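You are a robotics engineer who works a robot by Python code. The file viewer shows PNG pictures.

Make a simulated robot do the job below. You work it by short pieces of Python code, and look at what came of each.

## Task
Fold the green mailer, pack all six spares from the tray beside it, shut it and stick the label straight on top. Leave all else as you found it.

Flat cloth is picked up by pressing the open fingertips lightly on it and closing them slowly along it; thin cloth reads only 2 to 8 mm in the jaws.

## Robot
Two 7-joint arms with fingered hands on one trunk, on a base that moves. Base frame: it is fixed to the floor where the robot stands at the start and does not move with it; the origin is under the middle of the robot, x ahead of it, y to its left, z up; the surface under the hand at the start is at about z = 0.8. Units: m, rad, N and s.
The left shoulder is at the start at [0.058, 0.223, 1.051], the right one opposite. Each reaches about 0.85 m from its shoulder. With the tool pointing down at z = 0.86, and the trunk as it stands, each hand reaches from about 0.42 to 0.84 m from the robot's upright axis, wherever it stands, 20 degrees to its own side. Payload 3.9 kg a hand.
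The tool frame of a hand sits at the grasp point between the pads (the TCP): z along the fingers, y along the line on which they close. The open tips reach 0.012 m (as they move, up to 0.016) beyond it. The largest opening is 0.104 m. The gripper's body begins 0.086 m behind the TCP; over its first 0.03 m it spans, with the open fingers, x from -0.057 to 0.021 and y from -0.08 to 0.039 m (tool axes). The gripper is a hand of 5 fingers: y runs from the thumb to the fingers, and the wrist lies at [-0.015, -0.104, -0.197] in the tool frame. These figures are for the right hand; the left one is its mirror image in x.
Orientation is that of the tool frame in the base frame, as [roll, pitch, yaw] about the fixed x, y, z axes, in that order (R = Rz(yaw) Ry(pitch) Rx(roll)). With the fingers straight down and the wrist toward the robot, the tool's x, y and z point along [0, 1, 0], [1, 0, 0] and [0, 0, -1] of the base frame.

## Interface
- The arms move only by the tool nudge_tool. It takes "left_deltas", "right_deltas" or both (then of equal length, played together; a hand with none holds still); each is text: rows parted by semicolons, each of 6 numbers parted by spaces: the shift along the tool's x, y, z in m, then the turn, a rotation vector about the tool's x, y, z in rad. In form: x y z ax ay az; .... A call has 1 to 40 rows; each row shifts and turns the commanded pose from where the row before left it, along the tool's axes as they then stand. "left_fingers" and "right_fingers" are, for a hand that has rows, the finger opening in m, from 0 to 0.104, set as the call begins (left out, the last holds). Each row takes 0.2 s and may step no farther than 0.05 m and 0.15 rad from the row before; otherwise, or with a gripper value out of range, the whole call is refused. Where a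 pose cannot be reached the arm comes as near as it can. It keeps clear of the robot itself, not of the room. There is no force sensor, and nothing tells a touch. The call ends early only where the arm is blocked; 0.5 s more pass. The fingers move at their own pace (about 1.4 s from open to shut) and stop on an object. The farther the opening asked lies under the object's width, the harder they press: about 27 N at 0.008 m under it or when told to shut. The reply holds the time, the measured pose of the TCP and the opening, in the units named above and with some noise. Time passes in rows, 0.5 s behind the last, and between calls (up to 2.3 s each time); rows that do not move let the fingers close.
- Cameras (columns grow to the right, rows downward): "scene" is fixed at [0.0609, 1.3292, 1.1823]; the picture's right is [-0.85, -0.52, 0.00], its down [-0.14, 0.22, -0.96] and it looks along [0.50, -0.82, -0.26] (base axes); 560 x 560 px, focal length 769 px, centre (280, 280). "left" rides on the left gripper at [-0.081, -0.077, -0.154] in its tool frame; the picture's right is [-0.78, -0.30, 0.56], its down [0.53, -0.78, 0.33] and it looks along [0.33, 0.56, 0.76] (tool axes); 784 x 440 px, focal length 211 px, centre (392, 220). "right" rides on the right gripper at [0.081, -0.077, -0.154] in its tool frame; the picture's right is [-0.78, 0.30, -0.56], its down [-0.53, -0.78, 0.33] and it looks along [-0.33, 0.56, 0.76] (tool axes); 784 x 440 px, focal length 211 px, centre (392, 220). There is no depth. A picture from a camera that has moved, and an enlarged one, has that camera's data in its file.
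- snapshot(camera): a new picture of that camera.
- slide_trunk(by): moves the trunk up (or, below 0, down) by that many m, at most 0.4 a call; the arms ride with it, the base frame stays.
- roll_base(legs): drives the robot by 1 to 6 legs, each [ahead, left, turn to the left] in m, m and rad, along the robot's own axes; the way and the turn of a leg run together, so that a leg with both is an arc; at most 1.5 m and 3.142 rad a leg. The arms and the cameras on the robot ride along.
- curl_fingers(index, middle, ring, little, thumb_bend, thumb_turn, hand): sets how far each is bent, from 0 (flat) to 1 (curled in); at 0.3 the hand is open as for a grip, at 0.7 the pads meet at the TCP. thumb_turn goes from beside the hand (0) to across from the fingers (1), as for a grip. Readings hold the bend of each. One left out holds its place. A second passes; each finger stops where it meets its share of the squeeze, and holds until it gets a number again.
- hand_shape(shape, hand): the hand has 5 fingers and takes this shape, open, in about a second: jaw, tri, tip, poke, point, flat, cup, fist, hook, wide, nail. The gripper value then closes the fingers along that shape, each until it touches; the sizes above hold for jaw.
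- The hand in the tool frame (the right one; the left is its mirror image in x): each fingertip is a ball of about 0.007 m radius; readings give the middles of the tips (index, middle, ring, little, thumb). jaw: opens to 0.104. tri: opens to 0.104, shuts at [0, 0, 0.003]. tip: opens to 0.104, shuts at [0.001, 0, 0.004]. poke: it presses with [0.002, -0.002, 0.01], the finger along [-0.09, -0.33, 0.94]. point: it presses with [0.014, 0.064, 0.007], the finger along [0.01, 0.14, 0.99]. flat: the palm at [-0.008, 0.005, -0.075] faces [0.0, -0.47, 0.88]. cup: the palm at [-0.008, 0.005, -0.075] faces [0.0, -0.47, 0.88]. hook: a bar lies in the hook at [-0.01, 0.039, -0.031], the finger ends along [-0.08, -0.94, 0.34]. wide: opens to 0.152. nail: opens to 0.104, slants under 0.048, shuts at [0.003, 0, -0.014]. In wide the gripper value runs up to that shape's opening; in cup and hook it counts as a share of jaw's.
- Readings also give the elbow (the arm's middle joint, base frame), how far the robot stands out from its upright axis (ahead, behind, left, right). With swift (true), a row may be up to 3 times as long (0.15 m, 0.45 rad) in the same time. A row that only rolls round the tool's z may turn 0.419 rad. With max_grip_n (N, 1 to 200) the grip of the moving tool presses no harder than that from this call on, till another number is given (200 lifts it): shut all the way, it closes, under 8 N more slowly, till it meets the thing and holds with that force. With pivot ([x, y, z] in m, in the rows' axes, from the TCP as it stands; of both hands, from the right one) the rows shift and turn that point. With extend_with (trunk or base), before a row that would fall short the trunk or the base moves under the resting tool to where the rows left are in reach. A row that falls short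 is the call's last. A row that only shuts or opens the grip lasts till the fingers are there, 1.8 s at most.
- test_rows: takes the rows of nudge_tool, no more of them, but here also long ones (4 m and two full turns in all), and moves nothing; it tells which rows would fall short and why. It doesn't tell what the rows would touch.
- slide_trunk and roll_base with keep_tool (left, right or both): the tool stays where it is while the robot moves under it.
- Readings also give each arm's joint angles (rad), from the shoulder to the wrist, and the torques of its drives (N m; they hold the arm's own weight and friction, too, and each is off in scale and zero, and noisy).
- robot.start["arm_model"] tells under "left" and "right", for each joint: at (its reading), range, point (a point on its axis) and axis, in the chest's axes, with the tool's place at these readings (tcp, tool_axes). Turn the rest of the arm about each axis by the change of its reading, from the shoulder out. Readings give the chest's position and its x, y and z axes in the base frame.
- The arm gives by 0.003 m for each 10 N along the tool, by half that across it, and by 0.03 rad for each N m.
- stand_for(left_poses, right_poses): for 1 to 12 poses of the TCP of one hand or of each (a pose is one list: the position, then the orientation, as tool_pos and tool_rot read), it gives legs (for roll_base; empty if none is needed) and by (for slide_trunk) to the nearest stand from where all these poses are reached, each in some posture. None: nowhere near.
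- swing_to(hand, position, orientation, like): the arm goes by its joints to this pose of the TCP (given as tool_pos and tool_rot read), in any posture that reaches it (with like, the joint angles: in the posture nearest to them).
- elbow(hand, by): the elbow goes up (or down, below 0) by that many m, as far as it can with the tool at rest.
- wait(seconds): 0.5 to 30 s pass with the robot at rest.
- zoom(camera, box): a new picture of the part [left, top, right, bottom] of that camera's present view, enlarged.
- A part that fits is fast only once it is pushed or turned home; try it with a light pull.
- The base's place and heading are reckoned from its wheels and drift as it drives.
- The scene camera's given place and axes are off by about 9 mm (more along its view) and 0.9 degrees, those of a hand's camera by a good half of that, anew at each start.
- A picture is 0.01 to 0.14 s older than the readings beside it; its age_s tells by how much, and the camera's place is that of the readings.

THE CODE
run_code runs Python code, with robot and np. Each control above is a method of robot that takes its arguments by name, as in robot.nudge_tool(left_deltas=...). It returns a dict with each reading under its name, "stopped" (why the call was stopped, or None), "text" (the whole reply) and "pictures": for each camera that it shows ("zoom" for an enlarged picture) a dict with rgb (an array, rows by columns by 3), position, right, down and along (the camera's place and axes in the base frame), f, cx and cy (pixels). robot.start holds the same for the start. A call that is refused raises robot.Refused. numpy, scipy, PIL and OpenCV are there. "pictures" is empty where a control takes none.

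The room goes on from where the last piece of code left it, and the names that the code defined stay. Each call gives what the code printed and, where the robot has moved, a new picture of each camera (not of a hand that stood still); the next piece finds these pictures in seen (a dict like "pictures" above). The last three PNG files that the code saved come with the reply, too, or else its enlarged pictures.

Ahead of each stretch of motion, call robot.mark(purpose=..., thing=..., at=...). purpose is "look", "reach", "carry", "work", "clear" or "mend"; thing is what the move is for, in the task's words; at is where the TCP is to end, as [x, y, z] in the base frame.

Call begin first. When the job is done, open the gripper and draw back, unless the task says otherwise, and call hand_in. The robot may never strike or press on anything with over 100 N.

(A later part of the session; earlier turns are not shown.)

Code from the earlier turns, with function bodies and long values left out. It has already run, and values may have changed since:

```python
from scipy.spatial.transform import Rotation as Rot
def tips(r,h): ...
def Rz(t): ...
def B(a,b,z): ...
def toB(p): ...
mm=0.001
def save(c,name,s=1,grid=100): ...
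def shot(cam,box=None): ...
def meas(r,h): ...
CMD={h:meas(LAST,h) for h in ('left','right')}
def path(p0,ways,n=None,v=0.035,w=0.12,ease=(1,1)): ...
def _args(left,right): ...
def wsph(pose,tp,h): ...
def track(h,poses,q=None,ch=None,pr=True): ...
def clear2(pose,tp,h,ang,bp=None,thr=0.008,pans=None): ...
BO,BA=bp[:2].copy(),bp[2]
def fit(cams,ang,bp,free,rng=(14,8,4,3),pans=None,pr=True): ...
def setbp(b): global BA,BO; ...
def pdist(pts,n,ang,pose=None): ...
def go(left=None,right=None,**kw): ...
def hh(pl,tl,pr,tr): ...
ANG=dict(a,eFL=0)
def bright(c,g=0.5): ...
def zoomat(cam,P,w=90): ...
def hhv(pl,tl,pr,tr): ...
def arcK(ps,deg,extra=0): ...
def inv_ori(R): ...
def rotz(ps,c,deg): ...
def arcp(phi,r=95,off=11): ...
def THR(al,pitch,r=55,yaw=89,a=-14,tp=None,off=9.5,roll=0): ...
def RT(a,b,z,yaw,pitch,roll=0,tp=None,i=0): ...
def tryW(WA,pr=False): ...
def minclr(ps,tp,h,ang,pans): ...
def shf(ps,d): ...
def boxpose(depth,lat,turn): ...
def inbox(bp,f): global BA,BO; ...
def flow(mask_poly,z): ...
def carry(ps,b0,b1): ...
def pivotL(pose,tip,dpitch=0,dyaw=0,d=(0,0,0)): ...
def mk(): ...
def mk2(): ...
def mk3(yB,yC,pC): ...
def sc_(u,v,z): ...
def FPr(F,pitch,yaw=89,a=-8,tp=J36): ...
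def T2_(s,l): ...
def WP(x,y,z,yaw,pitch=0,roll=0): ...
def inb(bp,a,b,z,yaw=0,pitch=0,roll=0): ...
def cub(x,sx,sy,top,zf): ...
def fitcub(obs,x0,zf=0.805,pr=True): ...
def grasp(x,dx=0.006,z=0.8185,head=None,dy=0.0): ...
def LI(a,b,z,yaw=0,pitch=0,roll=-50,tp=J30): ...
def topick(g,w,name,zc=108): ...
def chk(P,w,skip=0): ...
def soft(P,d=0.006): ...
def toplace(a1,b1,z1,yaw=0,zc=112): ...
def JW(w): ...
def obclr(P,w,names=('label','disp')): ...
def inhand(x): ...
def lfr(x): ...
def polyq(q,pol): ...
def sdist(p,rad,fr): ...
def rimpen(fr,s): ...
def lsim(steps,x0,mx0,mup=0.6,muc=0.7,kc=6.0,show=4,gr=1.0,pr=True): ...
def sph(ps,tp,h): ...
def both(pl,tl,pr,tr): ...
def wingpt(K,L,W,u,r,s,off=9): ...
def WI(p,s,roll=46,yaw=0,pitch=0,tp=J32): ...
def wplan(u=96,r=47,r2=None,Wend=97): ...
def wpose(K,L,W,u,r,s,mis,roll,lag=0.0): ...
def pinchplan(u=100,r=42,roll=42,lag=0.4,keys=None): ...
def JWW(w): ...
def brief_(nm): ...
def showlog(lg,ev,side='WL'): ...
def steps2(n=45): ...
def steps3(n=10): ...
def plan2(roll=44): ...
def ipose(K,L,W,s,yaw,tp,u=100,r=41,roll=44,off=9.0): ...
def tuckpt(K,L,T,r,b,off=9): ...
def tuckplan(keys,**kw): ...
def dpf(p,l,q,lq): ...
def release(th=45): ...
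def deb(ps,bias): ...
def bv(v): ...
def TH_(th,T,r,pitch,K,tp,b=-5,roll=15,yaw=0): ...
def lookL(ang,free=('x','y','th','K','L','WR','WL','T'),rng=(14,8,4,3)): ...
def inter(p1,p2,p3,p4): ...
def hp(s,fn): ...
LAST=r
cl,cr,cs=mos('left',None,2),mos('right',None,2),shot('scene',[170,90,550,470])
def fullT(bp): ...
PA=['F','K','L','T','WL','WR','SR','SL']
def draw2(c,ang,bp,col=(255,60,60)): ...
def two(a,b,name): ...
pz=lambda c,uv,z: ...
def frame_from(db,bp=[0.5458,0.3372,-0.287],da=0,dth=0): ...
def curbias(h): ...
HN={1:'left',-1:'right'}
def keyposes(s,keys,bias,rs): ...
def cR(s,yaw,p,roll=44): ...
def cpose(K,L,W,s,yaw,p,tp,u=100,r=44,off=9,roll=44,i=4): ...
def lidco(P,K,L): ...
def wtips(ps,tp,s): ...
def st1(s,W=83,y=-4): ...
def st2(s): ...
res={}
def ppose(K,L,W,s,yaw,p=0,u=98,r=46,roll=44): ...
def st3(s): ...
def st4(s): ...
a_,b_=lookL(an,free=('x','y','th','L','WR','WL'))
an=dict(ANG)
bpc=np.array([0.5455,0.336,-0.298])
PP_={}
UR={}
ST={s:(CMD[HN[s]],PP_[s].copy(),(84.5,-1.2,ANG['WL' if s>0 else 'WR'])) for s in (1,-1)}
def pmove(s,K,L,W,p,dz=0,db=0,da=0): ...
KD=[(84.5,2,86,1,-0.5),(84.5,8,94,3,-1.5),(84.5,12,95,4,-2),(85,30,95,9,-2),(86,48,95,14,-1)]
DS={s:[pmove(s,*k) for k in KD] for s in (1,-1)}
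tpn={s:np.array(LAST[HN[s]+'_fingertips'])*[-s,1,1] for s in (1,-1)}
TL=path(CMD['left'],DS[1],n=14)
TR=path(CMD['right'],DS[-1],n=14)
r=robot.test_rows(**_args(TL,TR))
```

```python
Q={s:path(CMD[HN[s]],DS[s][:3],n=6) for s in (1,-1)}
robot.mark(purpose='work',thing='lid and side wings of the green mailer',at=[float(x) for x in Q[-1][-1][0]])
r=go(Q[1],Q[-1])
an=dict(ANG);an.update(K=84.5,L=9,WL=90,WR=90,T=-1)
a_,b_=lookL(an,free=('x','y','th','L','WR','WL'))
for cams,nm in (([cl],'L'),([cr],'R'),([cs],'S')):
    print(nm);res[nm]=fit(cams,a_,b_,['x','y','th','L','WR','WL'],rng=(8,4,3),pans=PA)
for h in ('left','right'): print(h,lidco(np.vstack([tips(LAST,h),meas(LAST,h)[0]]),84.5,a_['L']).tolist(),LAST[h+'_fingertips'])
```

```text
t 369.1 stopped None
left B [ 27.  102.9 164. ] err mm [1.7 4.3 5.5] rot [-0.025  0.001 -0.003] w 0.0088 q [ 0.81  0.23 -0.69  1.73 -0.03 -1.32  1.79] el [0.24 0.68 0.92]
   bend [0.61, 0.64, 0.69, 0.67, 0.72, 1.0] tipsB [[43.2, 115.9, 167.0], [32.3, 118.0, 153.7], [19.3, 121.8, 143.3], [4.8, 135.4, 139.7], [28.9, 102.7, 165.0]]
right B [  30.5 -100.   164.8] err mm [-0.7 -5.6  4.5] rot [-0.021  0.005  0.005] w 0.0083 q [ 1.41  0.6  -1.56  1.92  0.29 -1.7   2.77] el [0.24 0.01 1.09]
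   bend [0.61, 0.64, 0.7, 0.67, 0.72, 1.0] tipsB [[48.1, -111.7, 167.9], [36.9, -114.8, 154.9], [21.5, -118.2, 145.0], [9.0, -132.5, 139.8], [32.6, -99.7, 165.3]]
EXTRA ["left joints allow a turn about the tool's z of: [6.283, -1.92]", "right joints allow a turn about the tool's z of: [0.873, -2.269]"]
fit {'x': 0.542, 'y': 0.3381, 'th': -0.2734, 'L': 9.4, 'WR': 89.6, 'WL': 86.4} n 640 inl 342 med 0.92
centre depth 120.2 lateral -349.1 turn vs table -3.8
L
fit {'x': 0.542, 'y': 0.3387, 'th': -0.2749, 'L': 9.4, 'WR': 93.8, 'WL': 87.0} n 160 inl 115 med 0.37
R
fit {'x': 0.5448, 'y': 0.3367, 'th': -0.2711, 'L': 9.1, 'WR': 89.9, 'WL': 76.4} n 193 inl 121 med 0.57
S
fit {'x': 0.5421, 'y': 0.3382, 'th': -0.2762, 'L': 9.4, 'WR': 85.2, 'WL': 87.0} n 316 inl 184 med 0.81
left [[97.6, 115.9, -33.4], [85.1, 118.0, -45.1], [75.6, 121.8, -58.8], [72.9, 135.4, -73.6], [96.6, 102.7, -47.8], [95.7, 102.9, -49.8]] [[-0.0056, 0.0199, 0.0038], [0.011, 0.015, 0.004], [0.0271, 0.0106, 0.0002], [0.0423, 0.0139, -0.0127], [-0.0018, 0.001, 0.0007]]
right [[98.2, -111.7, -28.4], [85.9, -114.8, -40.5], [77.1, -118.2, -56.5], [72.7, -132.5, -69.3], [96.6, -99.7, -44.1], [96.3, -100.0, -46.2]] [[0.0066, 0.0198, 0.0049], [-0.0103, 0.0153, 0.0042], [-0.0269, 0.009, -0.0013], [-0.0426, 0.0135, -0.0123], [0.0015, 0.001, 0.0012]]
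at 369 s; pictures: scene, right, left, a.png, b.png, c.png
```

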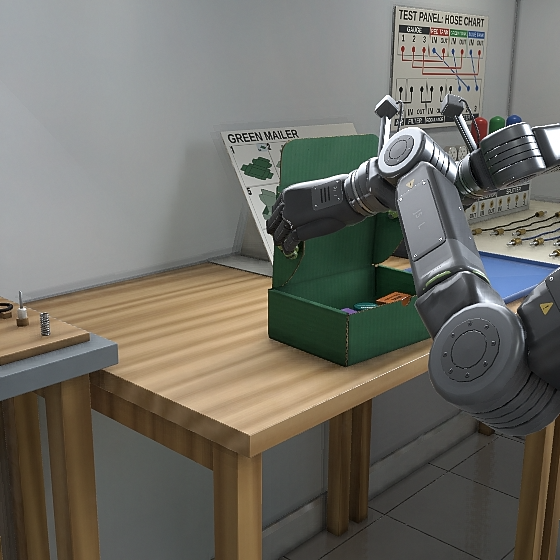

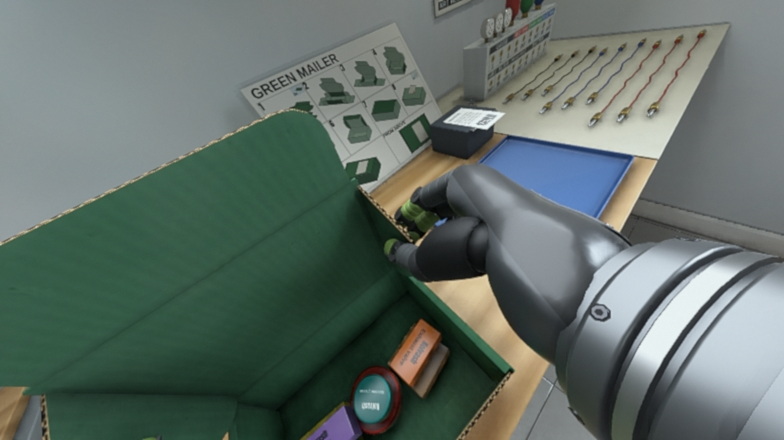

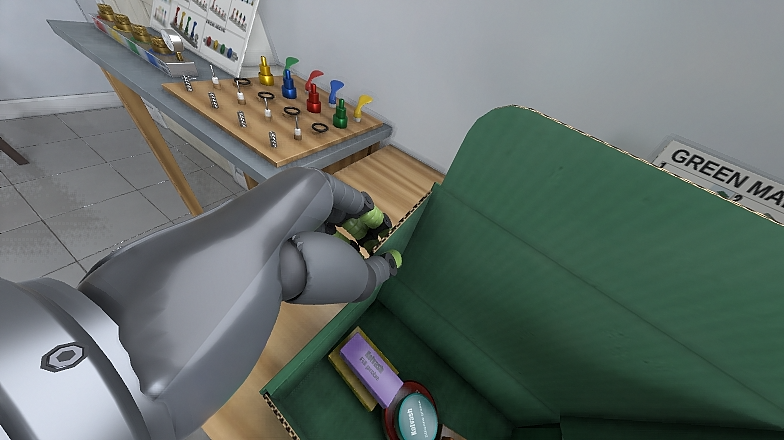

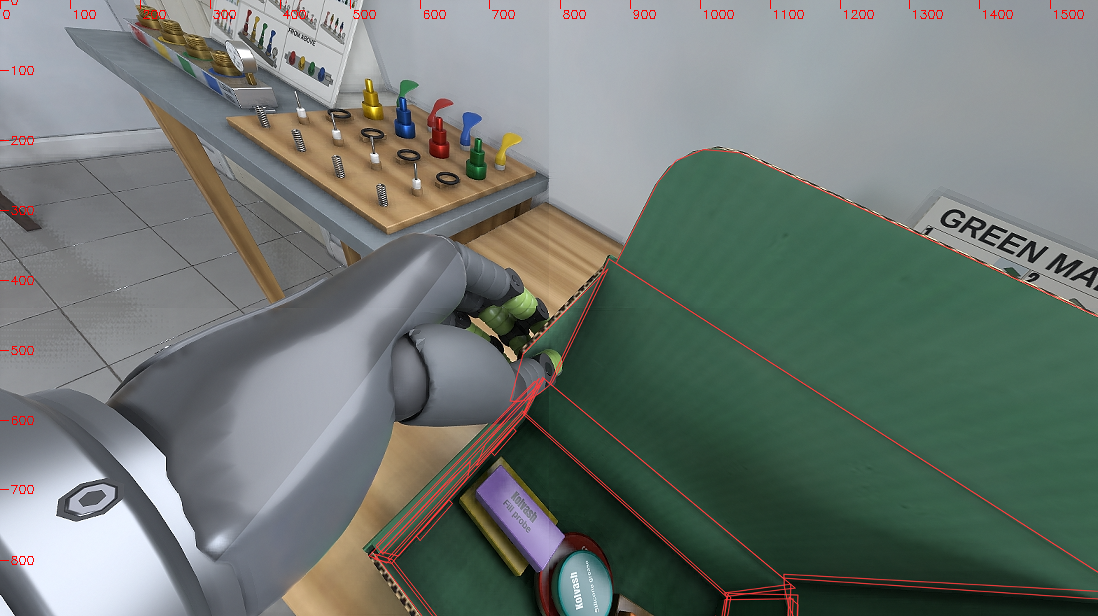

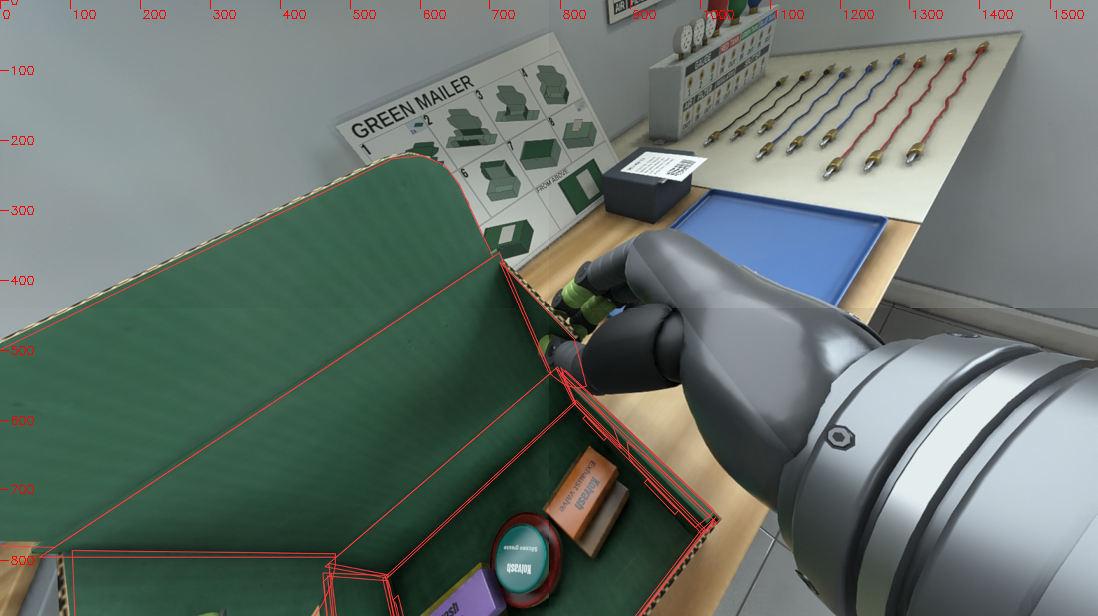

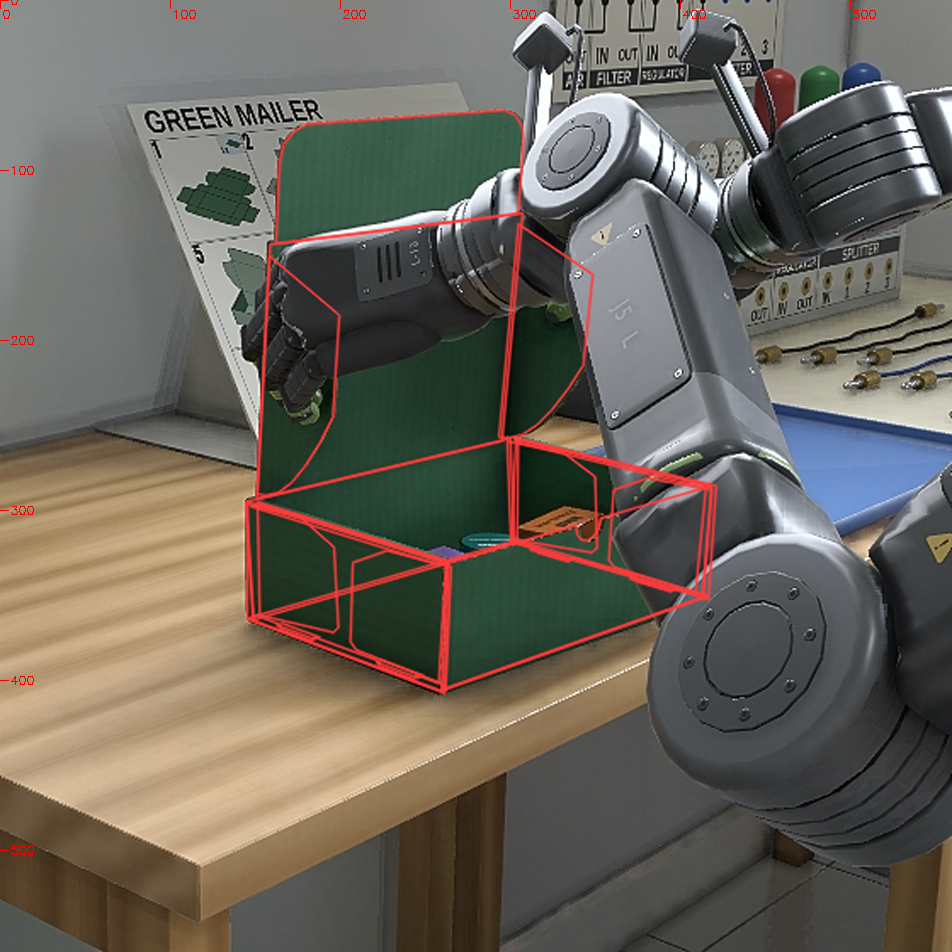

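```python
def anchor(bp,K,L,WL,WR):
    global bpc,ST
    bpc=np.array(bp);setbp(bpc);ANG.update(K=K,L=L,WL=WL,WR=WR)
    for s in (1,-1):
        t=tips(LAST,HN[s]);PP_[s]=(t[4]*0.5+t[1]*0.3+t[0]*0.2);c=lidco(PP_[s][None],K,L)[0]
        W=WL if s>0 else WR;UR[s]=(c[0],-c[2]/np.sin(np.radians(W)));print(s,c,'hinge b',round(abs(c[1])-UR[s][1]*np.cos(np.radians(W)),1))
    ST={s:(CMD[HN[s]],PP_[s].copy(),(K,L,WL if s>0 else WR)) for s in (1,-1)}
    for s in (1,-1): tpn[s]=np.array(LAST[HN[s]+'_fingertips'])*[-s,1,1]
anchor([0.543,0.3378,-0.274],84.5,9.4,87,89.9)
KD=[(84.5,13,94,1,-0.5),(84.5,21,95,3.5,-1),(85,33,95,7,-1)]
DS={s:[pmove(s,*k) for k in KD] for s in (1,-1)}
Q={s:path(CMD[HN[s]],DS[s],n=6) for s in (1,-1)}
print([np.round(toB(Q[s][-1][0])*1000,1) for s in (1,-1)],hh(Q[1][-1],tpn[1],Q[-1][-1],tpn[-1]))
robot.mark(purpose='work',thing='lid and side wings of the green mailer',at=[float(x) for x in Q[-1][-1][0]])
r=go(Q[1],Q[-1])
an=dict(ANG);an.update(K=85,L=31,WL=92,WR=92,T=-1)
a_,b_=lookL(an,free=('x','y','th','K','L','WR','WL'))
for cams,nm in (([cl],'L'),([cr],'R'),([cs],'S')):
    print(nm);res[nm]=fit(cams,a_,b_,['x','y','th','L','WR','WL'],rng=(8,4,3),pans=PA)
for h in ('left','right'): print(h,lidco(np.vstack([tips(LAST,h),meas(LAST,h)[0]]),a_['K'],a_['L']).tolist(),LAST[h+'_fingertips'])
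```

```text
1 [ 93.  108.1 -38.5] hinge b 106.1
-1 [  93.7 -108.5  -39.5] hinge b 108.4
[array([ -2.5,  91.5, 130.5]), array([ -1.4, -92.6, 132.2])] camera-camera 64
t 370.8 stopped None
left B [ -2.9  97.1 138.4] err mm [-0.4  5.6  7.9] rot [-0.032 -0.003 -0.002] w 0.0089 q [ 0.63  0.28 -0.72  1.86 -0.22 -1.19  1.91] el [0.2  0.7  0.89]
   bend [0.59, 0.63, 0.69, 0.67, 0.73, 1.0] tipsB [[14.0, 111.6, 142.8], [4.1, 113.6, 128.4], [-9.7, 115.3, 118.0], [-21.2, 130.1, 111.6], [-2.2, 98.2, 137.6]]
right B [ -3.6 -99.5 138.3] err mm [-2.2 -6.9  6.1] rot [-0.028  0.015  0.002] w 0.0111 q [ 1.2   0.58 -1.52  2.   -0.04 -1.79  2.79] el [0.23 0.01 1.03]
   bend [0.6, 0.63, 0.7, 0.67, 0.73, 1.0] tipsB [[12.4, -114.1, 143.1], [3.5, -114.9, 129.0], [-10.4, -117.5, 117.4], [-22.4, -131.5, 110.5], [-2.2, -99.4, 139.4]]
EXTRA ["left joints allow a turn about the tool's z of: [6.109, -1.92]", "right joints allow a turn about the tool's z of: [1.047, -3.316]"]
fit {'x': 0.5421, 'y': 0.3405, 'th': -0.2707, 'K': 86.8, 'L': 30.3, 'WR': 90.2, 'WL': 94.7} n 684 inl 386 med 0.85
centre depth 119.8 lateral -346.7 turn vs table -3.6
L
fit {'x': 0.5411, 'y': 0.3397, 'th': -0.2724, 'L': 29.9, 'WR': 90.0, 'WL': 93.2} n 184 inl 134 med 0.51
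R
fit {'x': 0.5431, 'y': 0.3389, 'th': -0.2828, 'L': 29.4, 'WR': 92.1, 'WL': 61.1} n 171 inl 106 med 0.59
S
fit {'x': 0.5422, 'y': 0.3406, 'th': -0.2752, 'L': 30.5, 'WR': 96.4, 'WL': 118.7} n 336 inl 212 med 0.56
left [[93.1, 111.6, -26.6], [84.8, 113.6, -42.0], [81.9, 115.3, -59.1], [81.4, 130.1, -72.2], [95.9, 98.2, -43.4], [96.9, 97.1, -43.7]] [[-0.0047, 0.0218, 0.0042], [0.012, 0.0162, 0.0038], [0.0267, 0.0087, -0.0016], [0.0423, 0.0139, -0.0127], [0.0008, 0.0012, 0.0005]]
right [[94.1, -114.1, -28.0], [85.6, -114.9, -42.2], [81.6, -117.5, -59.9], [81.0, -131.5, -73.8], [97.5, -99.4, -42.6], [97.1, -99.5, -44.4]] [[0.0049, 0.0213, 0.0037], [-0.0107, 0.0156, 0.0041], [-0.0269, 0.009, -0.0013], [-0.0426, 0.0135, -0.0123], [0.0015, 0.0008, 0.0005]]
at 371 s; pictures: scene, right, left, a.png, b.png, c.png
```

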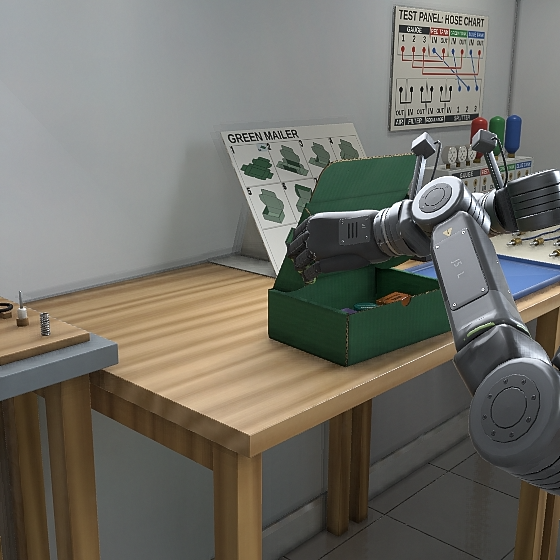

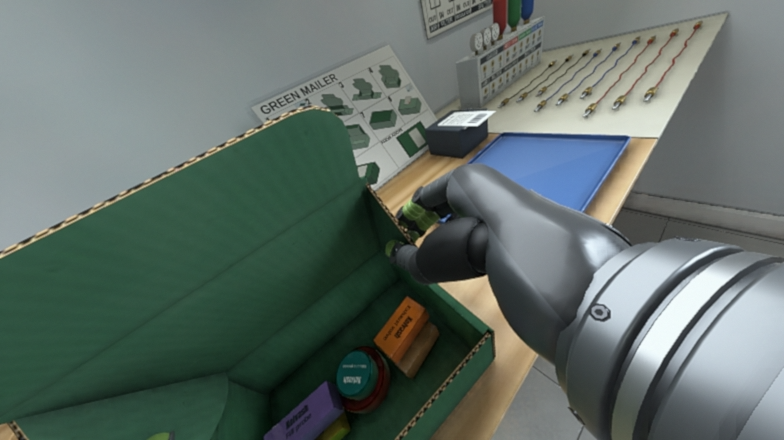

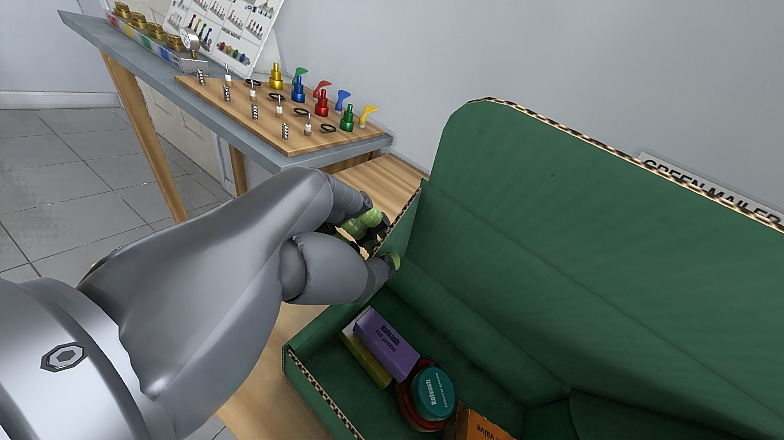

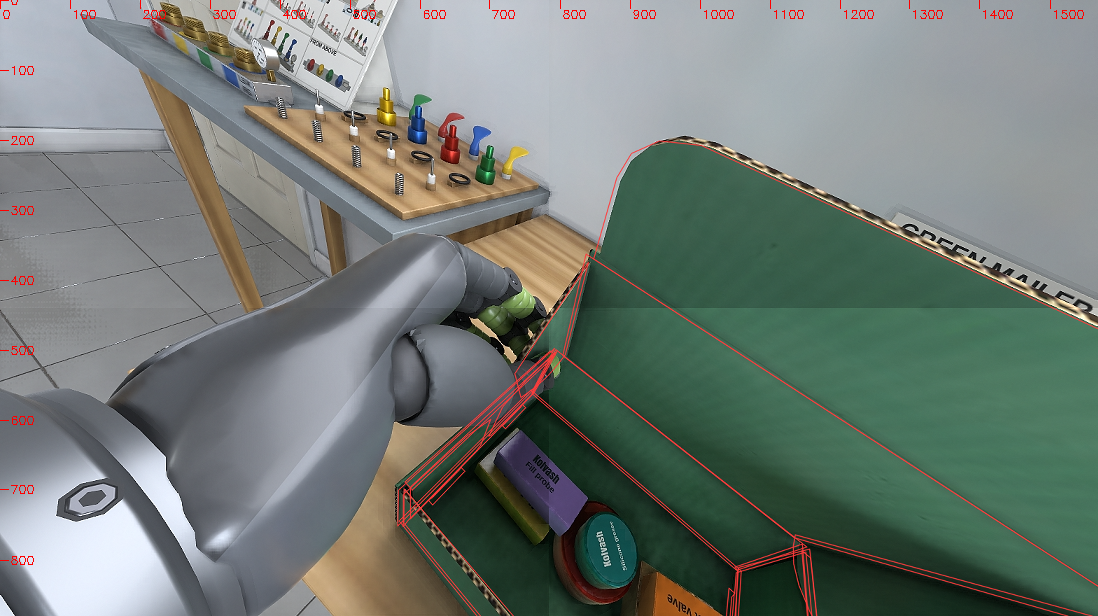

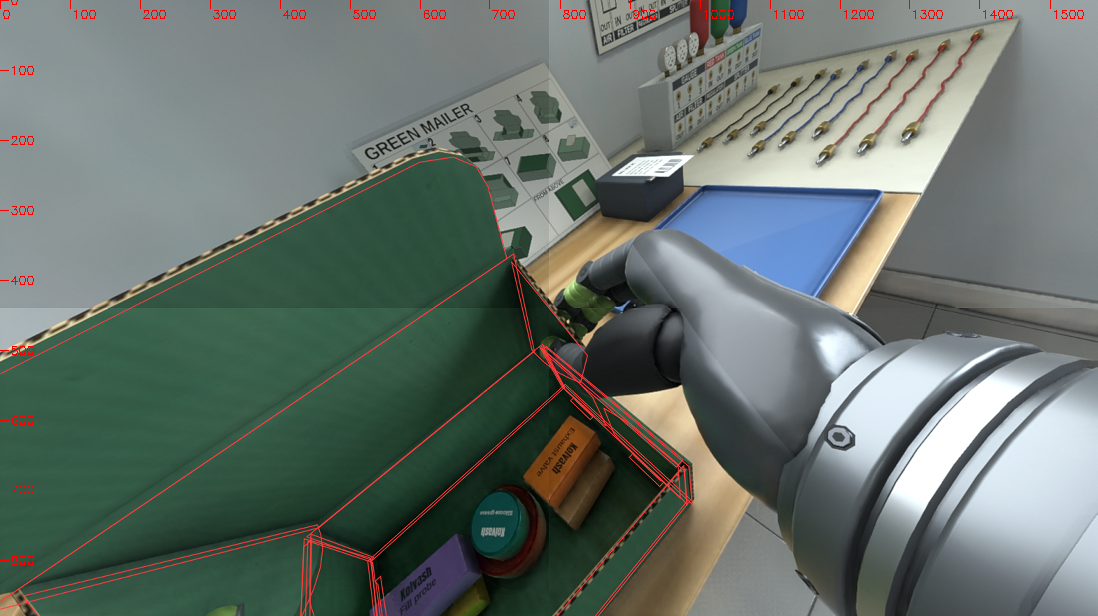

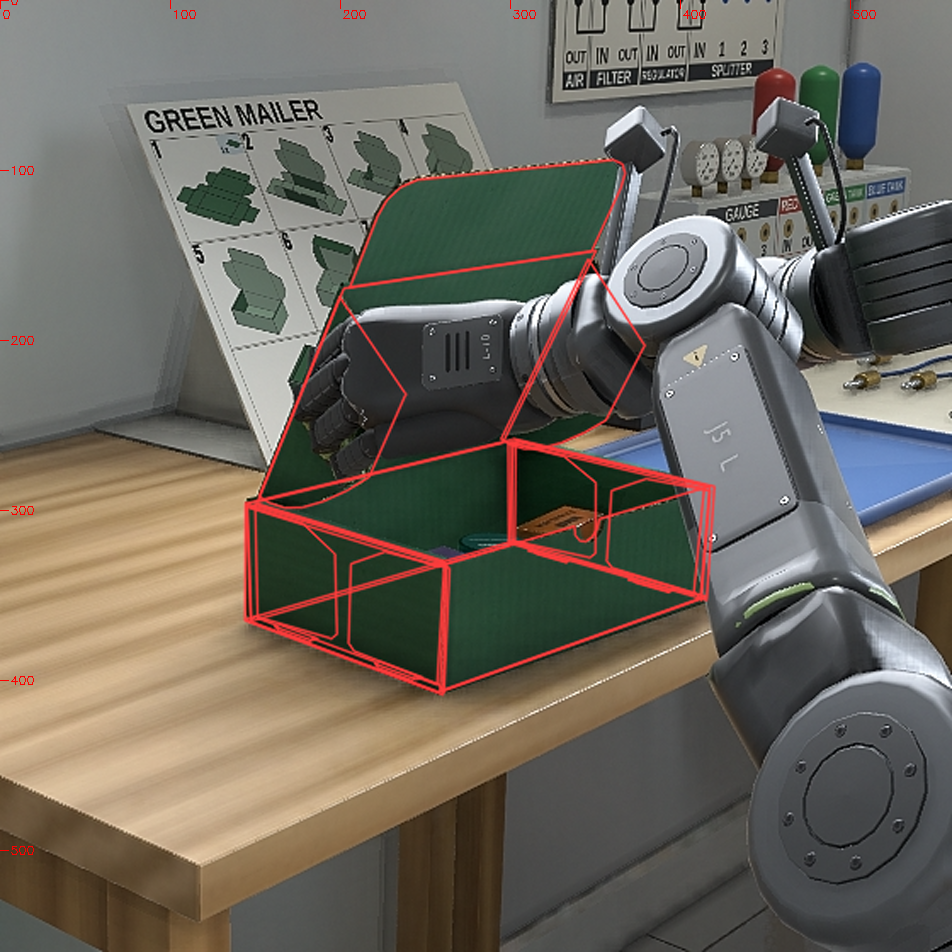

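```python
bq=np.array([0.542,0.3398,-0.275]);setbp(bq)
z1=zoomat('left',B(0.045,-0.108,0.08),130);z2=zoomat('right',B(0.045,0.108,0.08),130);two(z1,z2,'a.png')
z5=zoomat('scene',B(0.035,0.11,0.095),60);save(bright(z5),'b.png',1.3)
z6=zoomat('scene',B(0.035,-0.11,0.08),50);save(bright(z6),'c.png',1.3)
print(LAST['left_joint torques'],LAST['right_joint torques'])
```

```text
[9.3, -6.01, -1.58, 6.55, 1.75, 1.72, -0.29] [11.51, -4.73, 4.2, 4.68, 0.45, 2.81, -0.45]
at 371 s; pictures: a.png, b.png, c.png
```

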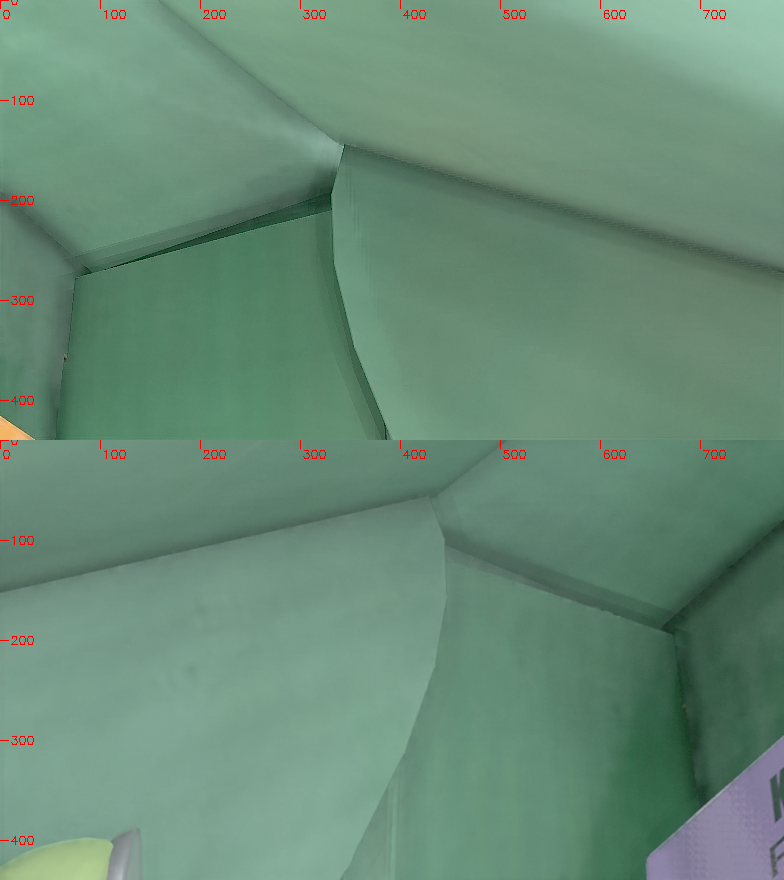

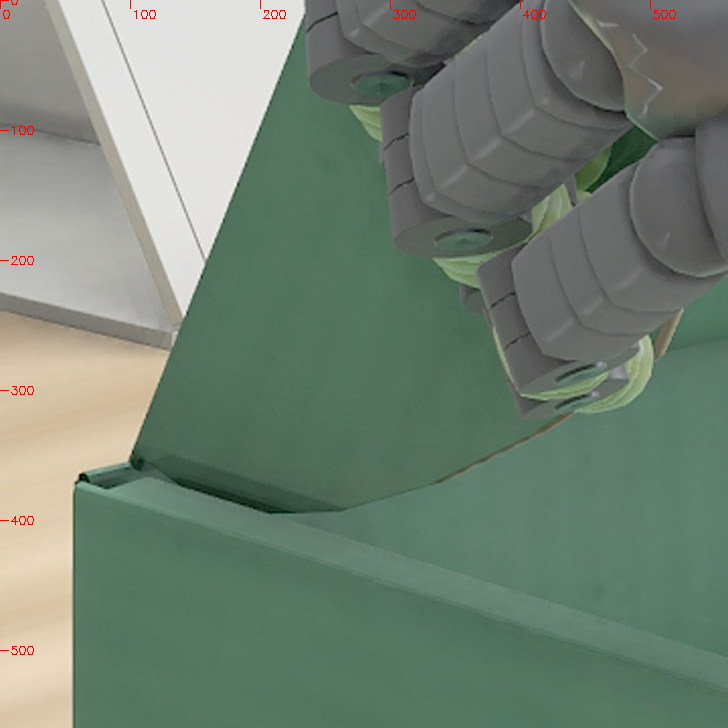

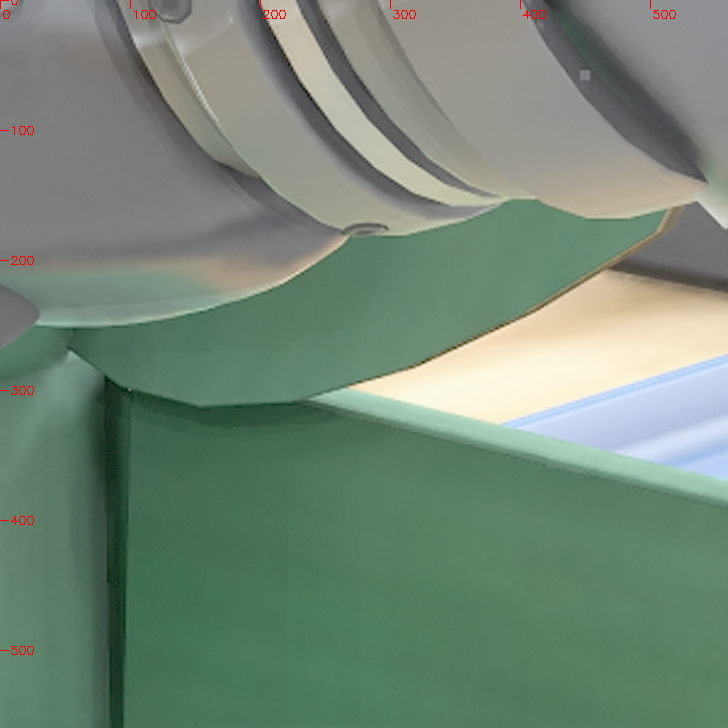

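```python
anchor([0.542,0.3398,-0.275],86.8,30,93.5,91.5)
print([inv_ori(meas(LAST,HN[s])[1]) for s in (1,-1)])
def pmeas(s,*k,**kw):
    q=pmove(s,*k,**kw);m=meas(LAST,HN[s]);c=ST[s][0]
    return (q[0]+(m[0]-c[0]),q[1]@c[1].T@m[1])
for th in (50,45):
  for p in (5,15,25,35):
    K=87;L=180-th-K;ps=pmeas(1,K,L,94,p);an.update(K=K,L=L,WL=94,WR=90)
    o=[]
    for T in (0,30,60,80,95,105,112):
        an['T']=T;p_,rad,l=wsph(ps,tpn[1],'left');d=pdist(p_,'T',an,bpc)[0]-rad;o.append('%d:%s %.0f'%(T,l[d.argmin()],d.min()*1000))
    an['T']=0
    print(th,p,o,clear2(ps,tpn[1],'left',an,bp=bpc,thr=0.015,pans=['F','SL','RL','L']))
    TL=path(CMD['left'],[pmove(1,K,L,94,p)],n=8);track('left',TL)
```

```text
1 [ 91.2 103.9 -39. ] hinge b 106.3
-1 [  92.3 -108.6  -38.7] hinge b 109.6
[array([ 45.,  13., -57.]), array([-47.,  13.,  57.])]
50 5 ['0:index1 42', '30:palm 35', '60:thumb1 14', '80:thumb1 1', '95:thumb1 -5', '105:thumb2 -6', '112:thumb2 -7'] ['SL:little3- 12.1', 'RL:little3- 11.4']
left ik err 0.0000 margin 0.59 q [ 0.43  0.19 -0.58  1.86 -0.35 -0.98  1.82] elbow [0.14 0.68 0.85] wrist [0.35 0.49 0.98]
50 15 ['0:index1 44', '30:index1 44', '60:thumb1 28', '80:thumb1 12', '95:thumb1 4', '105:thumb2 0', '112:thumb2 -2'] ['SL:little3- 9.4', 'RL:little3- 8.8', 'L:index3+ 14.9']
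left ik err 0.0000 margin 0.54 q [ 0.33  0.14 -0.53  1.8  -0.58 -0.72  1.94] elbow [0.11 0.67 0.84] wrist [0.34 0.5  0.94]
50 25 ['0:index2 46', '30:index2 45', '60:palm 38', '80:thumb1 23', '95:thumb1 12', '105:thumb2 7', '112:thumb2 4'] ['SL:little3- 7.7', 'RL:little3- 7.2', 'L:index3+ 14.1']
left ik err 0.0000 margin 0.42 q [ 0.23  0.01 -0.4   1.71 -0.92 -0.41  2.12] elbow [0.08 0.63 0.83] wrist [0.34 0.5  0.9 ]
50 35 ['0:index2 46', '30:index2 46', '60:index2 45', '80:thumb1 33', '95:thumb1 21', '105:thumb2 14', '112:thumb2 10'] ['SL:little3- 7.0', 'RL:little3- 6.7', 'L:index3+ 13.6']
left ik err 0.0000 margin 0.09 q [ 0.26  0.08 -0.49  1.58 -1.63 -0.43  2.92] elbow [0.09 0.65 0.83] wrist [0.35 0.49 0.86]
45 5 ['0:index1 40', '30:palm 28', '60:thumb1 7', '80:thumb1 -5', '95:thumb1 -8', '105:thumb2 -9', '112:thumb2 -10'] ['SL:little3- 5.3', 'RL:little3- 5.2']
left ik err 0.0000 margin 0.59 q [ 0.41  0.19 -0.58  1.85 -0.37 -0.96  1.83] elbow [0.14 0.68 0.85] wrist [0.35 0.49 0.97]
45 15 ['0:index1 43', '30:palm 41', '60:thumb1 21', '80:thumb1 6', '95:thumb1 -1', '105:thumb2 -3', '112:thumb2 -5'] ['SL:little3- 3.1', 'RL:little3- 3.3', 'L:index3+ 14.9']
left ik err 0.0000 margin 0.54 q [ 0.31  0.14 -0.52  1.8  -0.6  -0.7   1.95] elbow [0.11 0.67 0.84] wrist [0.34 0.5  0.93]
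45 25 ['0:index2 45', '30:index2 45', '60:palm 33', '80:thumb1 17', '95:thumb1 8', '105:thumb2 4', '112:thumb2 1'] ['SL:little3- 1.9', 'RL:little3- 2.4', 'L:index3+ 13.9']
left ik err 0.0000 margin 0.40 q [ 0.21  0.   -0.38  1.7  -0.96 -0.38  2.14] elbow [0.07 0.63 0.83] wrist [0.34 0.5  0.89]
45 35 ['0:index2 46', '30:index2 46', '60:palm 42', '80:thumb1 28', '95:thumb1 17', '105:thumb2 11', '112:thumb2 7'] ['F:thumb1- 13.0', 'SL:little3- 1.5', 'RL:little3- 2.2', 'L:index3+ 13.2']
left ik err 0.0000 margin 0.04 q [ 0.27  0.11 -0.53  1.57 -1.64 -0.47  2.96] elbow [0.09 0.66 0.83] wrist [0.35 0.49 0.85]
at 371 s; pictures: none, as the robot has not moved
```

```python
KD=[(87,37,2.5),(87.5,45.5,6)]
DS={s:[pmove(s,K,L,94 if s>0 else 94.5,p) for K,L,p in KD] for s in (1,-1)}
Q={s:path(CMD[HN[s]],DS[s],n=4) for s in (1,-1)}
an.update(K=87.5,L=45.5,WL=94,WR=93,T=0)
print([np.round(toB(Q[s][-1][0])*1000,1) for s in (1,-1)],hh(Q[1][-1],tpn[1],Q[-1][-1],tpn[-1]),[clear2(pmeas(s,87.5,45.5,94,6),tpn[s],HN[s],an,bp=bpc,thr=0.012) for s in (1,-1)])
robot.mark(purpose='work',thing='lid and side wings of the green mailer',at=[float(x) for x in Q[-1][-1][0]])
r=go(Q[1],Q[-1])
a_,b_=lookL(an,free=('x','y','th','K','L','WR','WL'))
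for cams,nm in (([cl],'L'),([cr],'R'),([cs],'S')):
    print(nm);res[nm]=fit(cams,a_,b_,['x','y','th','L'],rng=(8,4,3),pans=PA)
for h in ('left','right'): print(h,lidco(np.vstack([tips(LAST,h),meas(LAST,h)[0]]),a_['K'],a_['L']).tolist(),LAST[h+'_fingertips'])
```

```text
[array([-16.1,  89.5, 106.3]), array([-15.1, -92.3, 108.1])] camera-camera 62 [['WL:index3- -4.9', 'SL:little3- 7.7', 'RL:little3- 7.3', 'IL:little3+ 11.4'], ['WR:thumb2+ -5.7', 'SR:little3- 8.9', 'RR:little3- 9.0']]
t 372.1 stopped None
left B [-16.8  94.7 113. ] err mm [-0.8  5.2  6.7] rot [-0.036 -0.003 -0.004] w 0.0088 q [ 0.52  0.31 -0.74  1.87 -0.41 -1.05  2.03] el [0.16 0.72 0.87]
   bend [0.58, 0.63, 0.69, 0.67, 0.72, 1.0] tipsB [[-0.6, 109.3, 119.2], [-8.9, 111.2, 103.8], [-21.6, 112.8, 92.0], [-32.4, 127.6, 84.4], [-16.2, 94.3, 112.4]]
right B [-17.  -99.8 113.7] err mm [-1.9 -7.5  5.6] rot [-0.026  0.012  0.001] w 0.0119 q [ 1.04  0.56 -1.5   1.99 -0.29 -1.8   2.79] el [0.21 0.02 0.99]
   bend [0.59, 0.63, 0.7, 0.67, 0.74, 1.0] tipsB [[-1.6, -114.3, 120.1], [-8.9, -115.2, 105.2], [-21.6, -117.8, 92.3], [-32.8, -131.8, 84.2], [-15.8, -99.7, 114.9]]
EXTRA ["left joints allow a turn about the tool's z of: [5.76, -1.745]", "right joints allow a turn about the tool's z of: [1.745, -3.316]"]
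fit {'x': 0.5422, 'y': 0.3399, 'th': -0.2778, 'K': 85.8, 'L': 46.7, 'WR': 93.1, 'WL': 95.2} n 691 inl 430 med 0.71
centre depth 120.0 lateral -347.2 turn vs table -4.0
L
fit {'x': 0.5424, 'y': 0.3402, 'th': -0.2793, 'L': 46.6} n 203 inl 158 med 0.39
R
fit {'x': 0.5439, 'y': 0.3386, 'th': -0.3044, 'L': 46.6} n 185 inl 125 med 0.57
S
fit {'x': 0.5418, 'y': 0.3393, 'th': -0.2812, 'L': 47.0} n 307 inl 189 med 0.5
left [[90.2, 109.3, -28.5], [84.5, 111.2, -45.0], [84.5, 112.8, -62.3], [86.1, 127.6, -75.4], [95.8, 94.3, -44.6], [96.7, 94.7, -44.6]] [[-0.0047, 0.0218, 0.0042], [0.012, 0.0162, 0.0038], [0.0267, 0.0087, -0.0016], [0.0423, 0.0139, -0.0127], [0.0002, -0.0001, 0.0009]]
right [[91.6, -114.3, -28.6], [85.6, -115.2, -44.1], [84.6, -117.8, -62.1], [86.3, -131.8, -75.9], [97.4, -99.7, -42.5], [97.3, -99.8, -44.3]] [[0.0049, 0.0213, 0.0037], [-0.0107, 0.0156, 0.0041], [-0.0269, 0.009, -0.0013], [-0.0426, 0.0135, -0.0123], [0.0015, 0.0008, 0.0005]]
at 372 s; pictures: scene, right, left, a.png, b.png, c.png
```

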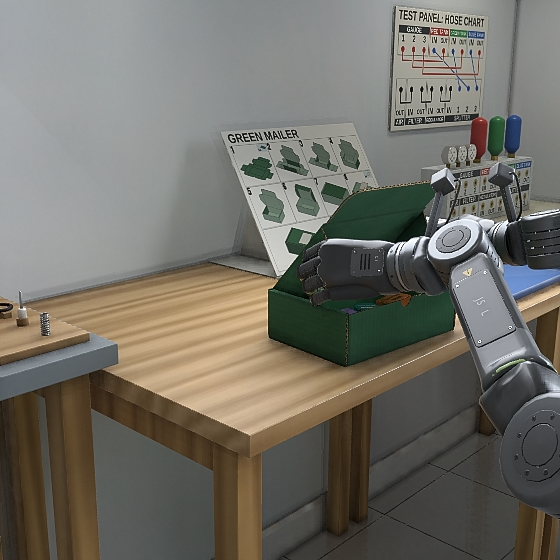

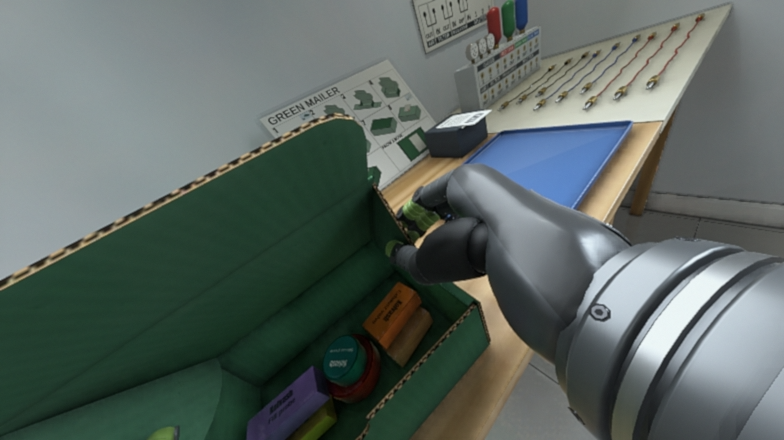

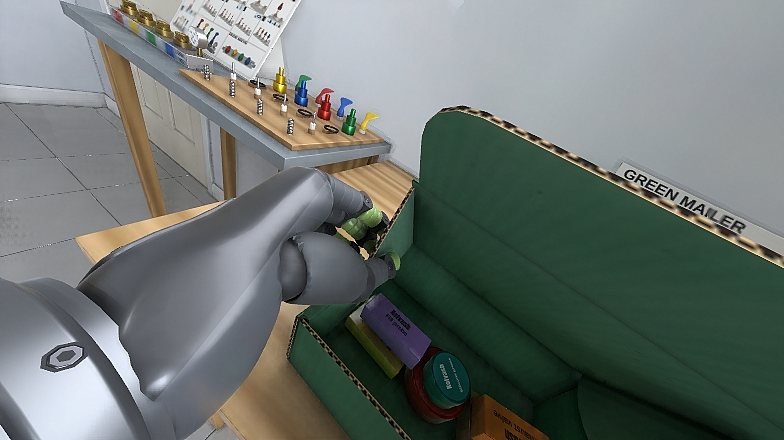

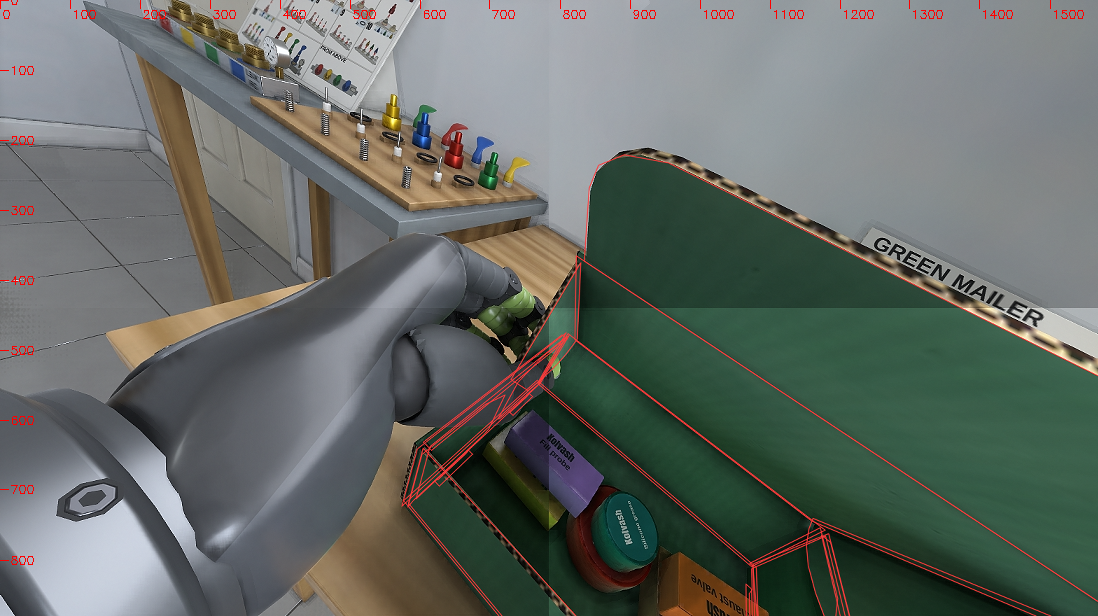

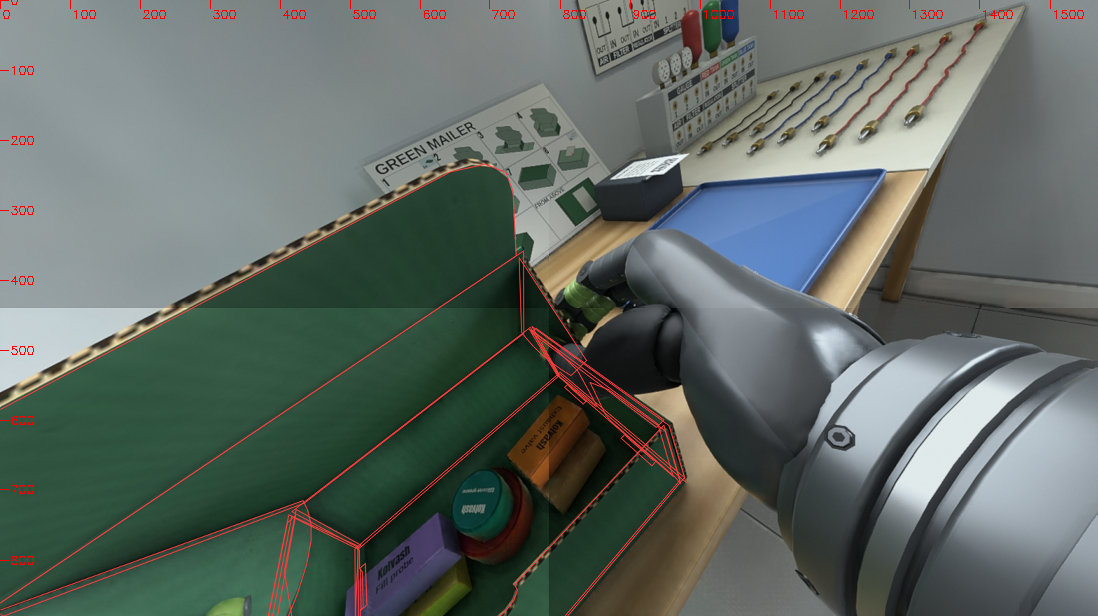

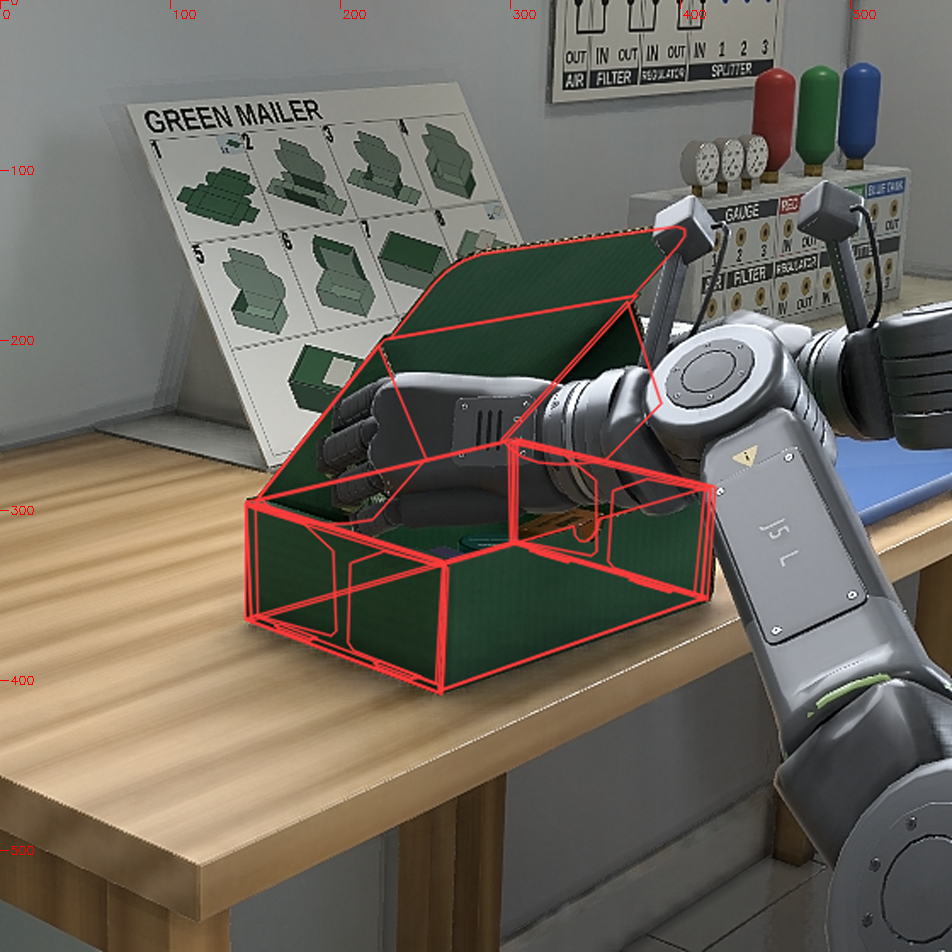

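```python
bpc=np.array([0.5423,0.3397,-0.279]);setbp(bpc);ANG.update(K=85.8,L=46.7,WL=95,WR=93,T=-1)
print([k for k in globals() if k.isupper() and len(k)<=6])
zA=shot('left',[300,270,470,440]);zB=shot('right',[330,250,520,440])
two(zA,zB,'a.png')
for k in ('SP','ITEM','ITEMS','OBJ','PLC','PLACE','DIM'):
    if k in globals(): print(k,globals()[k])
```

```text
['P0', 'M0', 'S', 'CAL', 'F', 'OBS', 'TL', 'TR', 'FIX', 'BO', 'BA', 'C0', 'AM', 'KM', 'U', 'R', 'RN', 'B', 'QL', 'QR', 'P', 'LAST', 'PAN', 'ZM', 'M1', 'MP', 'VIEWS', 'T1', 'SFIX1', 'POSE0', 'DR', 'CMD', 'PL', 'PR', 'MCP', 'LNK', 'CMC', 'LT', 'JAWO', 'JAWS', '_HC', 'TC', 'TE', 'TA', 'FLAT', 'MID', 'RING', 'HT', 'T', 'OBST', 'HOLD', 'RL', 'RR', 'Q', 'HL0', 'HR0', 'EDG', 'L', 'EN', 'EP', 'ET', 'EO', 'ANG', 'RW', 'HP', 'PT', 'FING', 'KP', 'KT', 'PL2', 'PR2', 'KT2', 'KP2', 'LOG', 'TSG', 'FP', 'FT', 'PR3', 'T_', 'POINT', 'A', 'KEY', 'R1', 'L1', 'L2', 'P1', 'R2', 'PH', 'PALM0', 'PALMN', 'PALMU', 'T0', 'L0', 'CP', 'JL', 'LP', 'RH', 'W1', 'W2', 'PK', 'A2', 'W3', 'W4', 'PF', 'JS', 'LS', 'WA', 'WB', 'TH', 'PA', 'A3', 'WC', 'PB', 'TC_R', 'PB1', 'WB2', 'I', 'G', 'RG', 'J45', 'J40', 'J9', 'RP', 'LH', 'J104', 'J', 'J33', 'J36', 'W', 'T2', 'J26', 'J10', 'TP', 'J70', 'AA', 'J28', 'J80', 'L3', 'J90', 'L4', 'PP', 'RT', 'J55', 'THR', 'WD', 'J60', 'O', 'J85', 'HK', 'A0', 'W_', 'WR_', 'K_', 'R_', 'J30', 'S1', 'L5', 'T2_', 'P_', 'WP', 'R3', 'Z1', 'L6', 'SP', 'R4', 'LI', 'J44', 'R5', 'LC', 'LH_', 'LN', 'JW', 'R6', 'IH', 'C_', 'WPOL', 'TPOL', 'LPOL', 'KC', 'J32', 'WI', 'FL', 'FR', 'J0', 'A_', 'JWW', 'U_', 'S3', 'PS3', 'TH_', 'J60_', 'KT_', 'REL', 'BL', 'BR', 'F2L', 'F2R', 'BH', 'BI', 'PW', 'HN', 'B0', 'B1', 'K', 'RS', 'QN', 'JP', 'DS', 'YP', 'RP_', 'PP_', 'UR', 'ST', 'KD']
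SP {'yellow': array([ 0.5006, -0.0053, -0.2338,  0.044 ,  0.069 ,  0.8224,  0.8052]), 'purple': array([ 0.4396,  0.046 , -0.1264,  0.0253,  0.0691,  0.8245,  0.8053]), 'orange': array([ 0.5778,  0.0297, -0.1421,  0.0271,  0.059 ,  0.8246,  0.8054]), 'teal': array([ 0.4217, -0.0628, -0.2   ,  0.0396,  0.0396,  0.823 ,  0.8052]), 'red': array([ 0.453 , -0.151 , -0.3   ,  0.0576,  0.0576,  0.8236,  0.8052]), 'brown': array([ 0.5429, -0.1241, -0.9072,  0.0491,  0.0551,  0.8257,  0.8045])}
at 372 s; pictures: a.png
```

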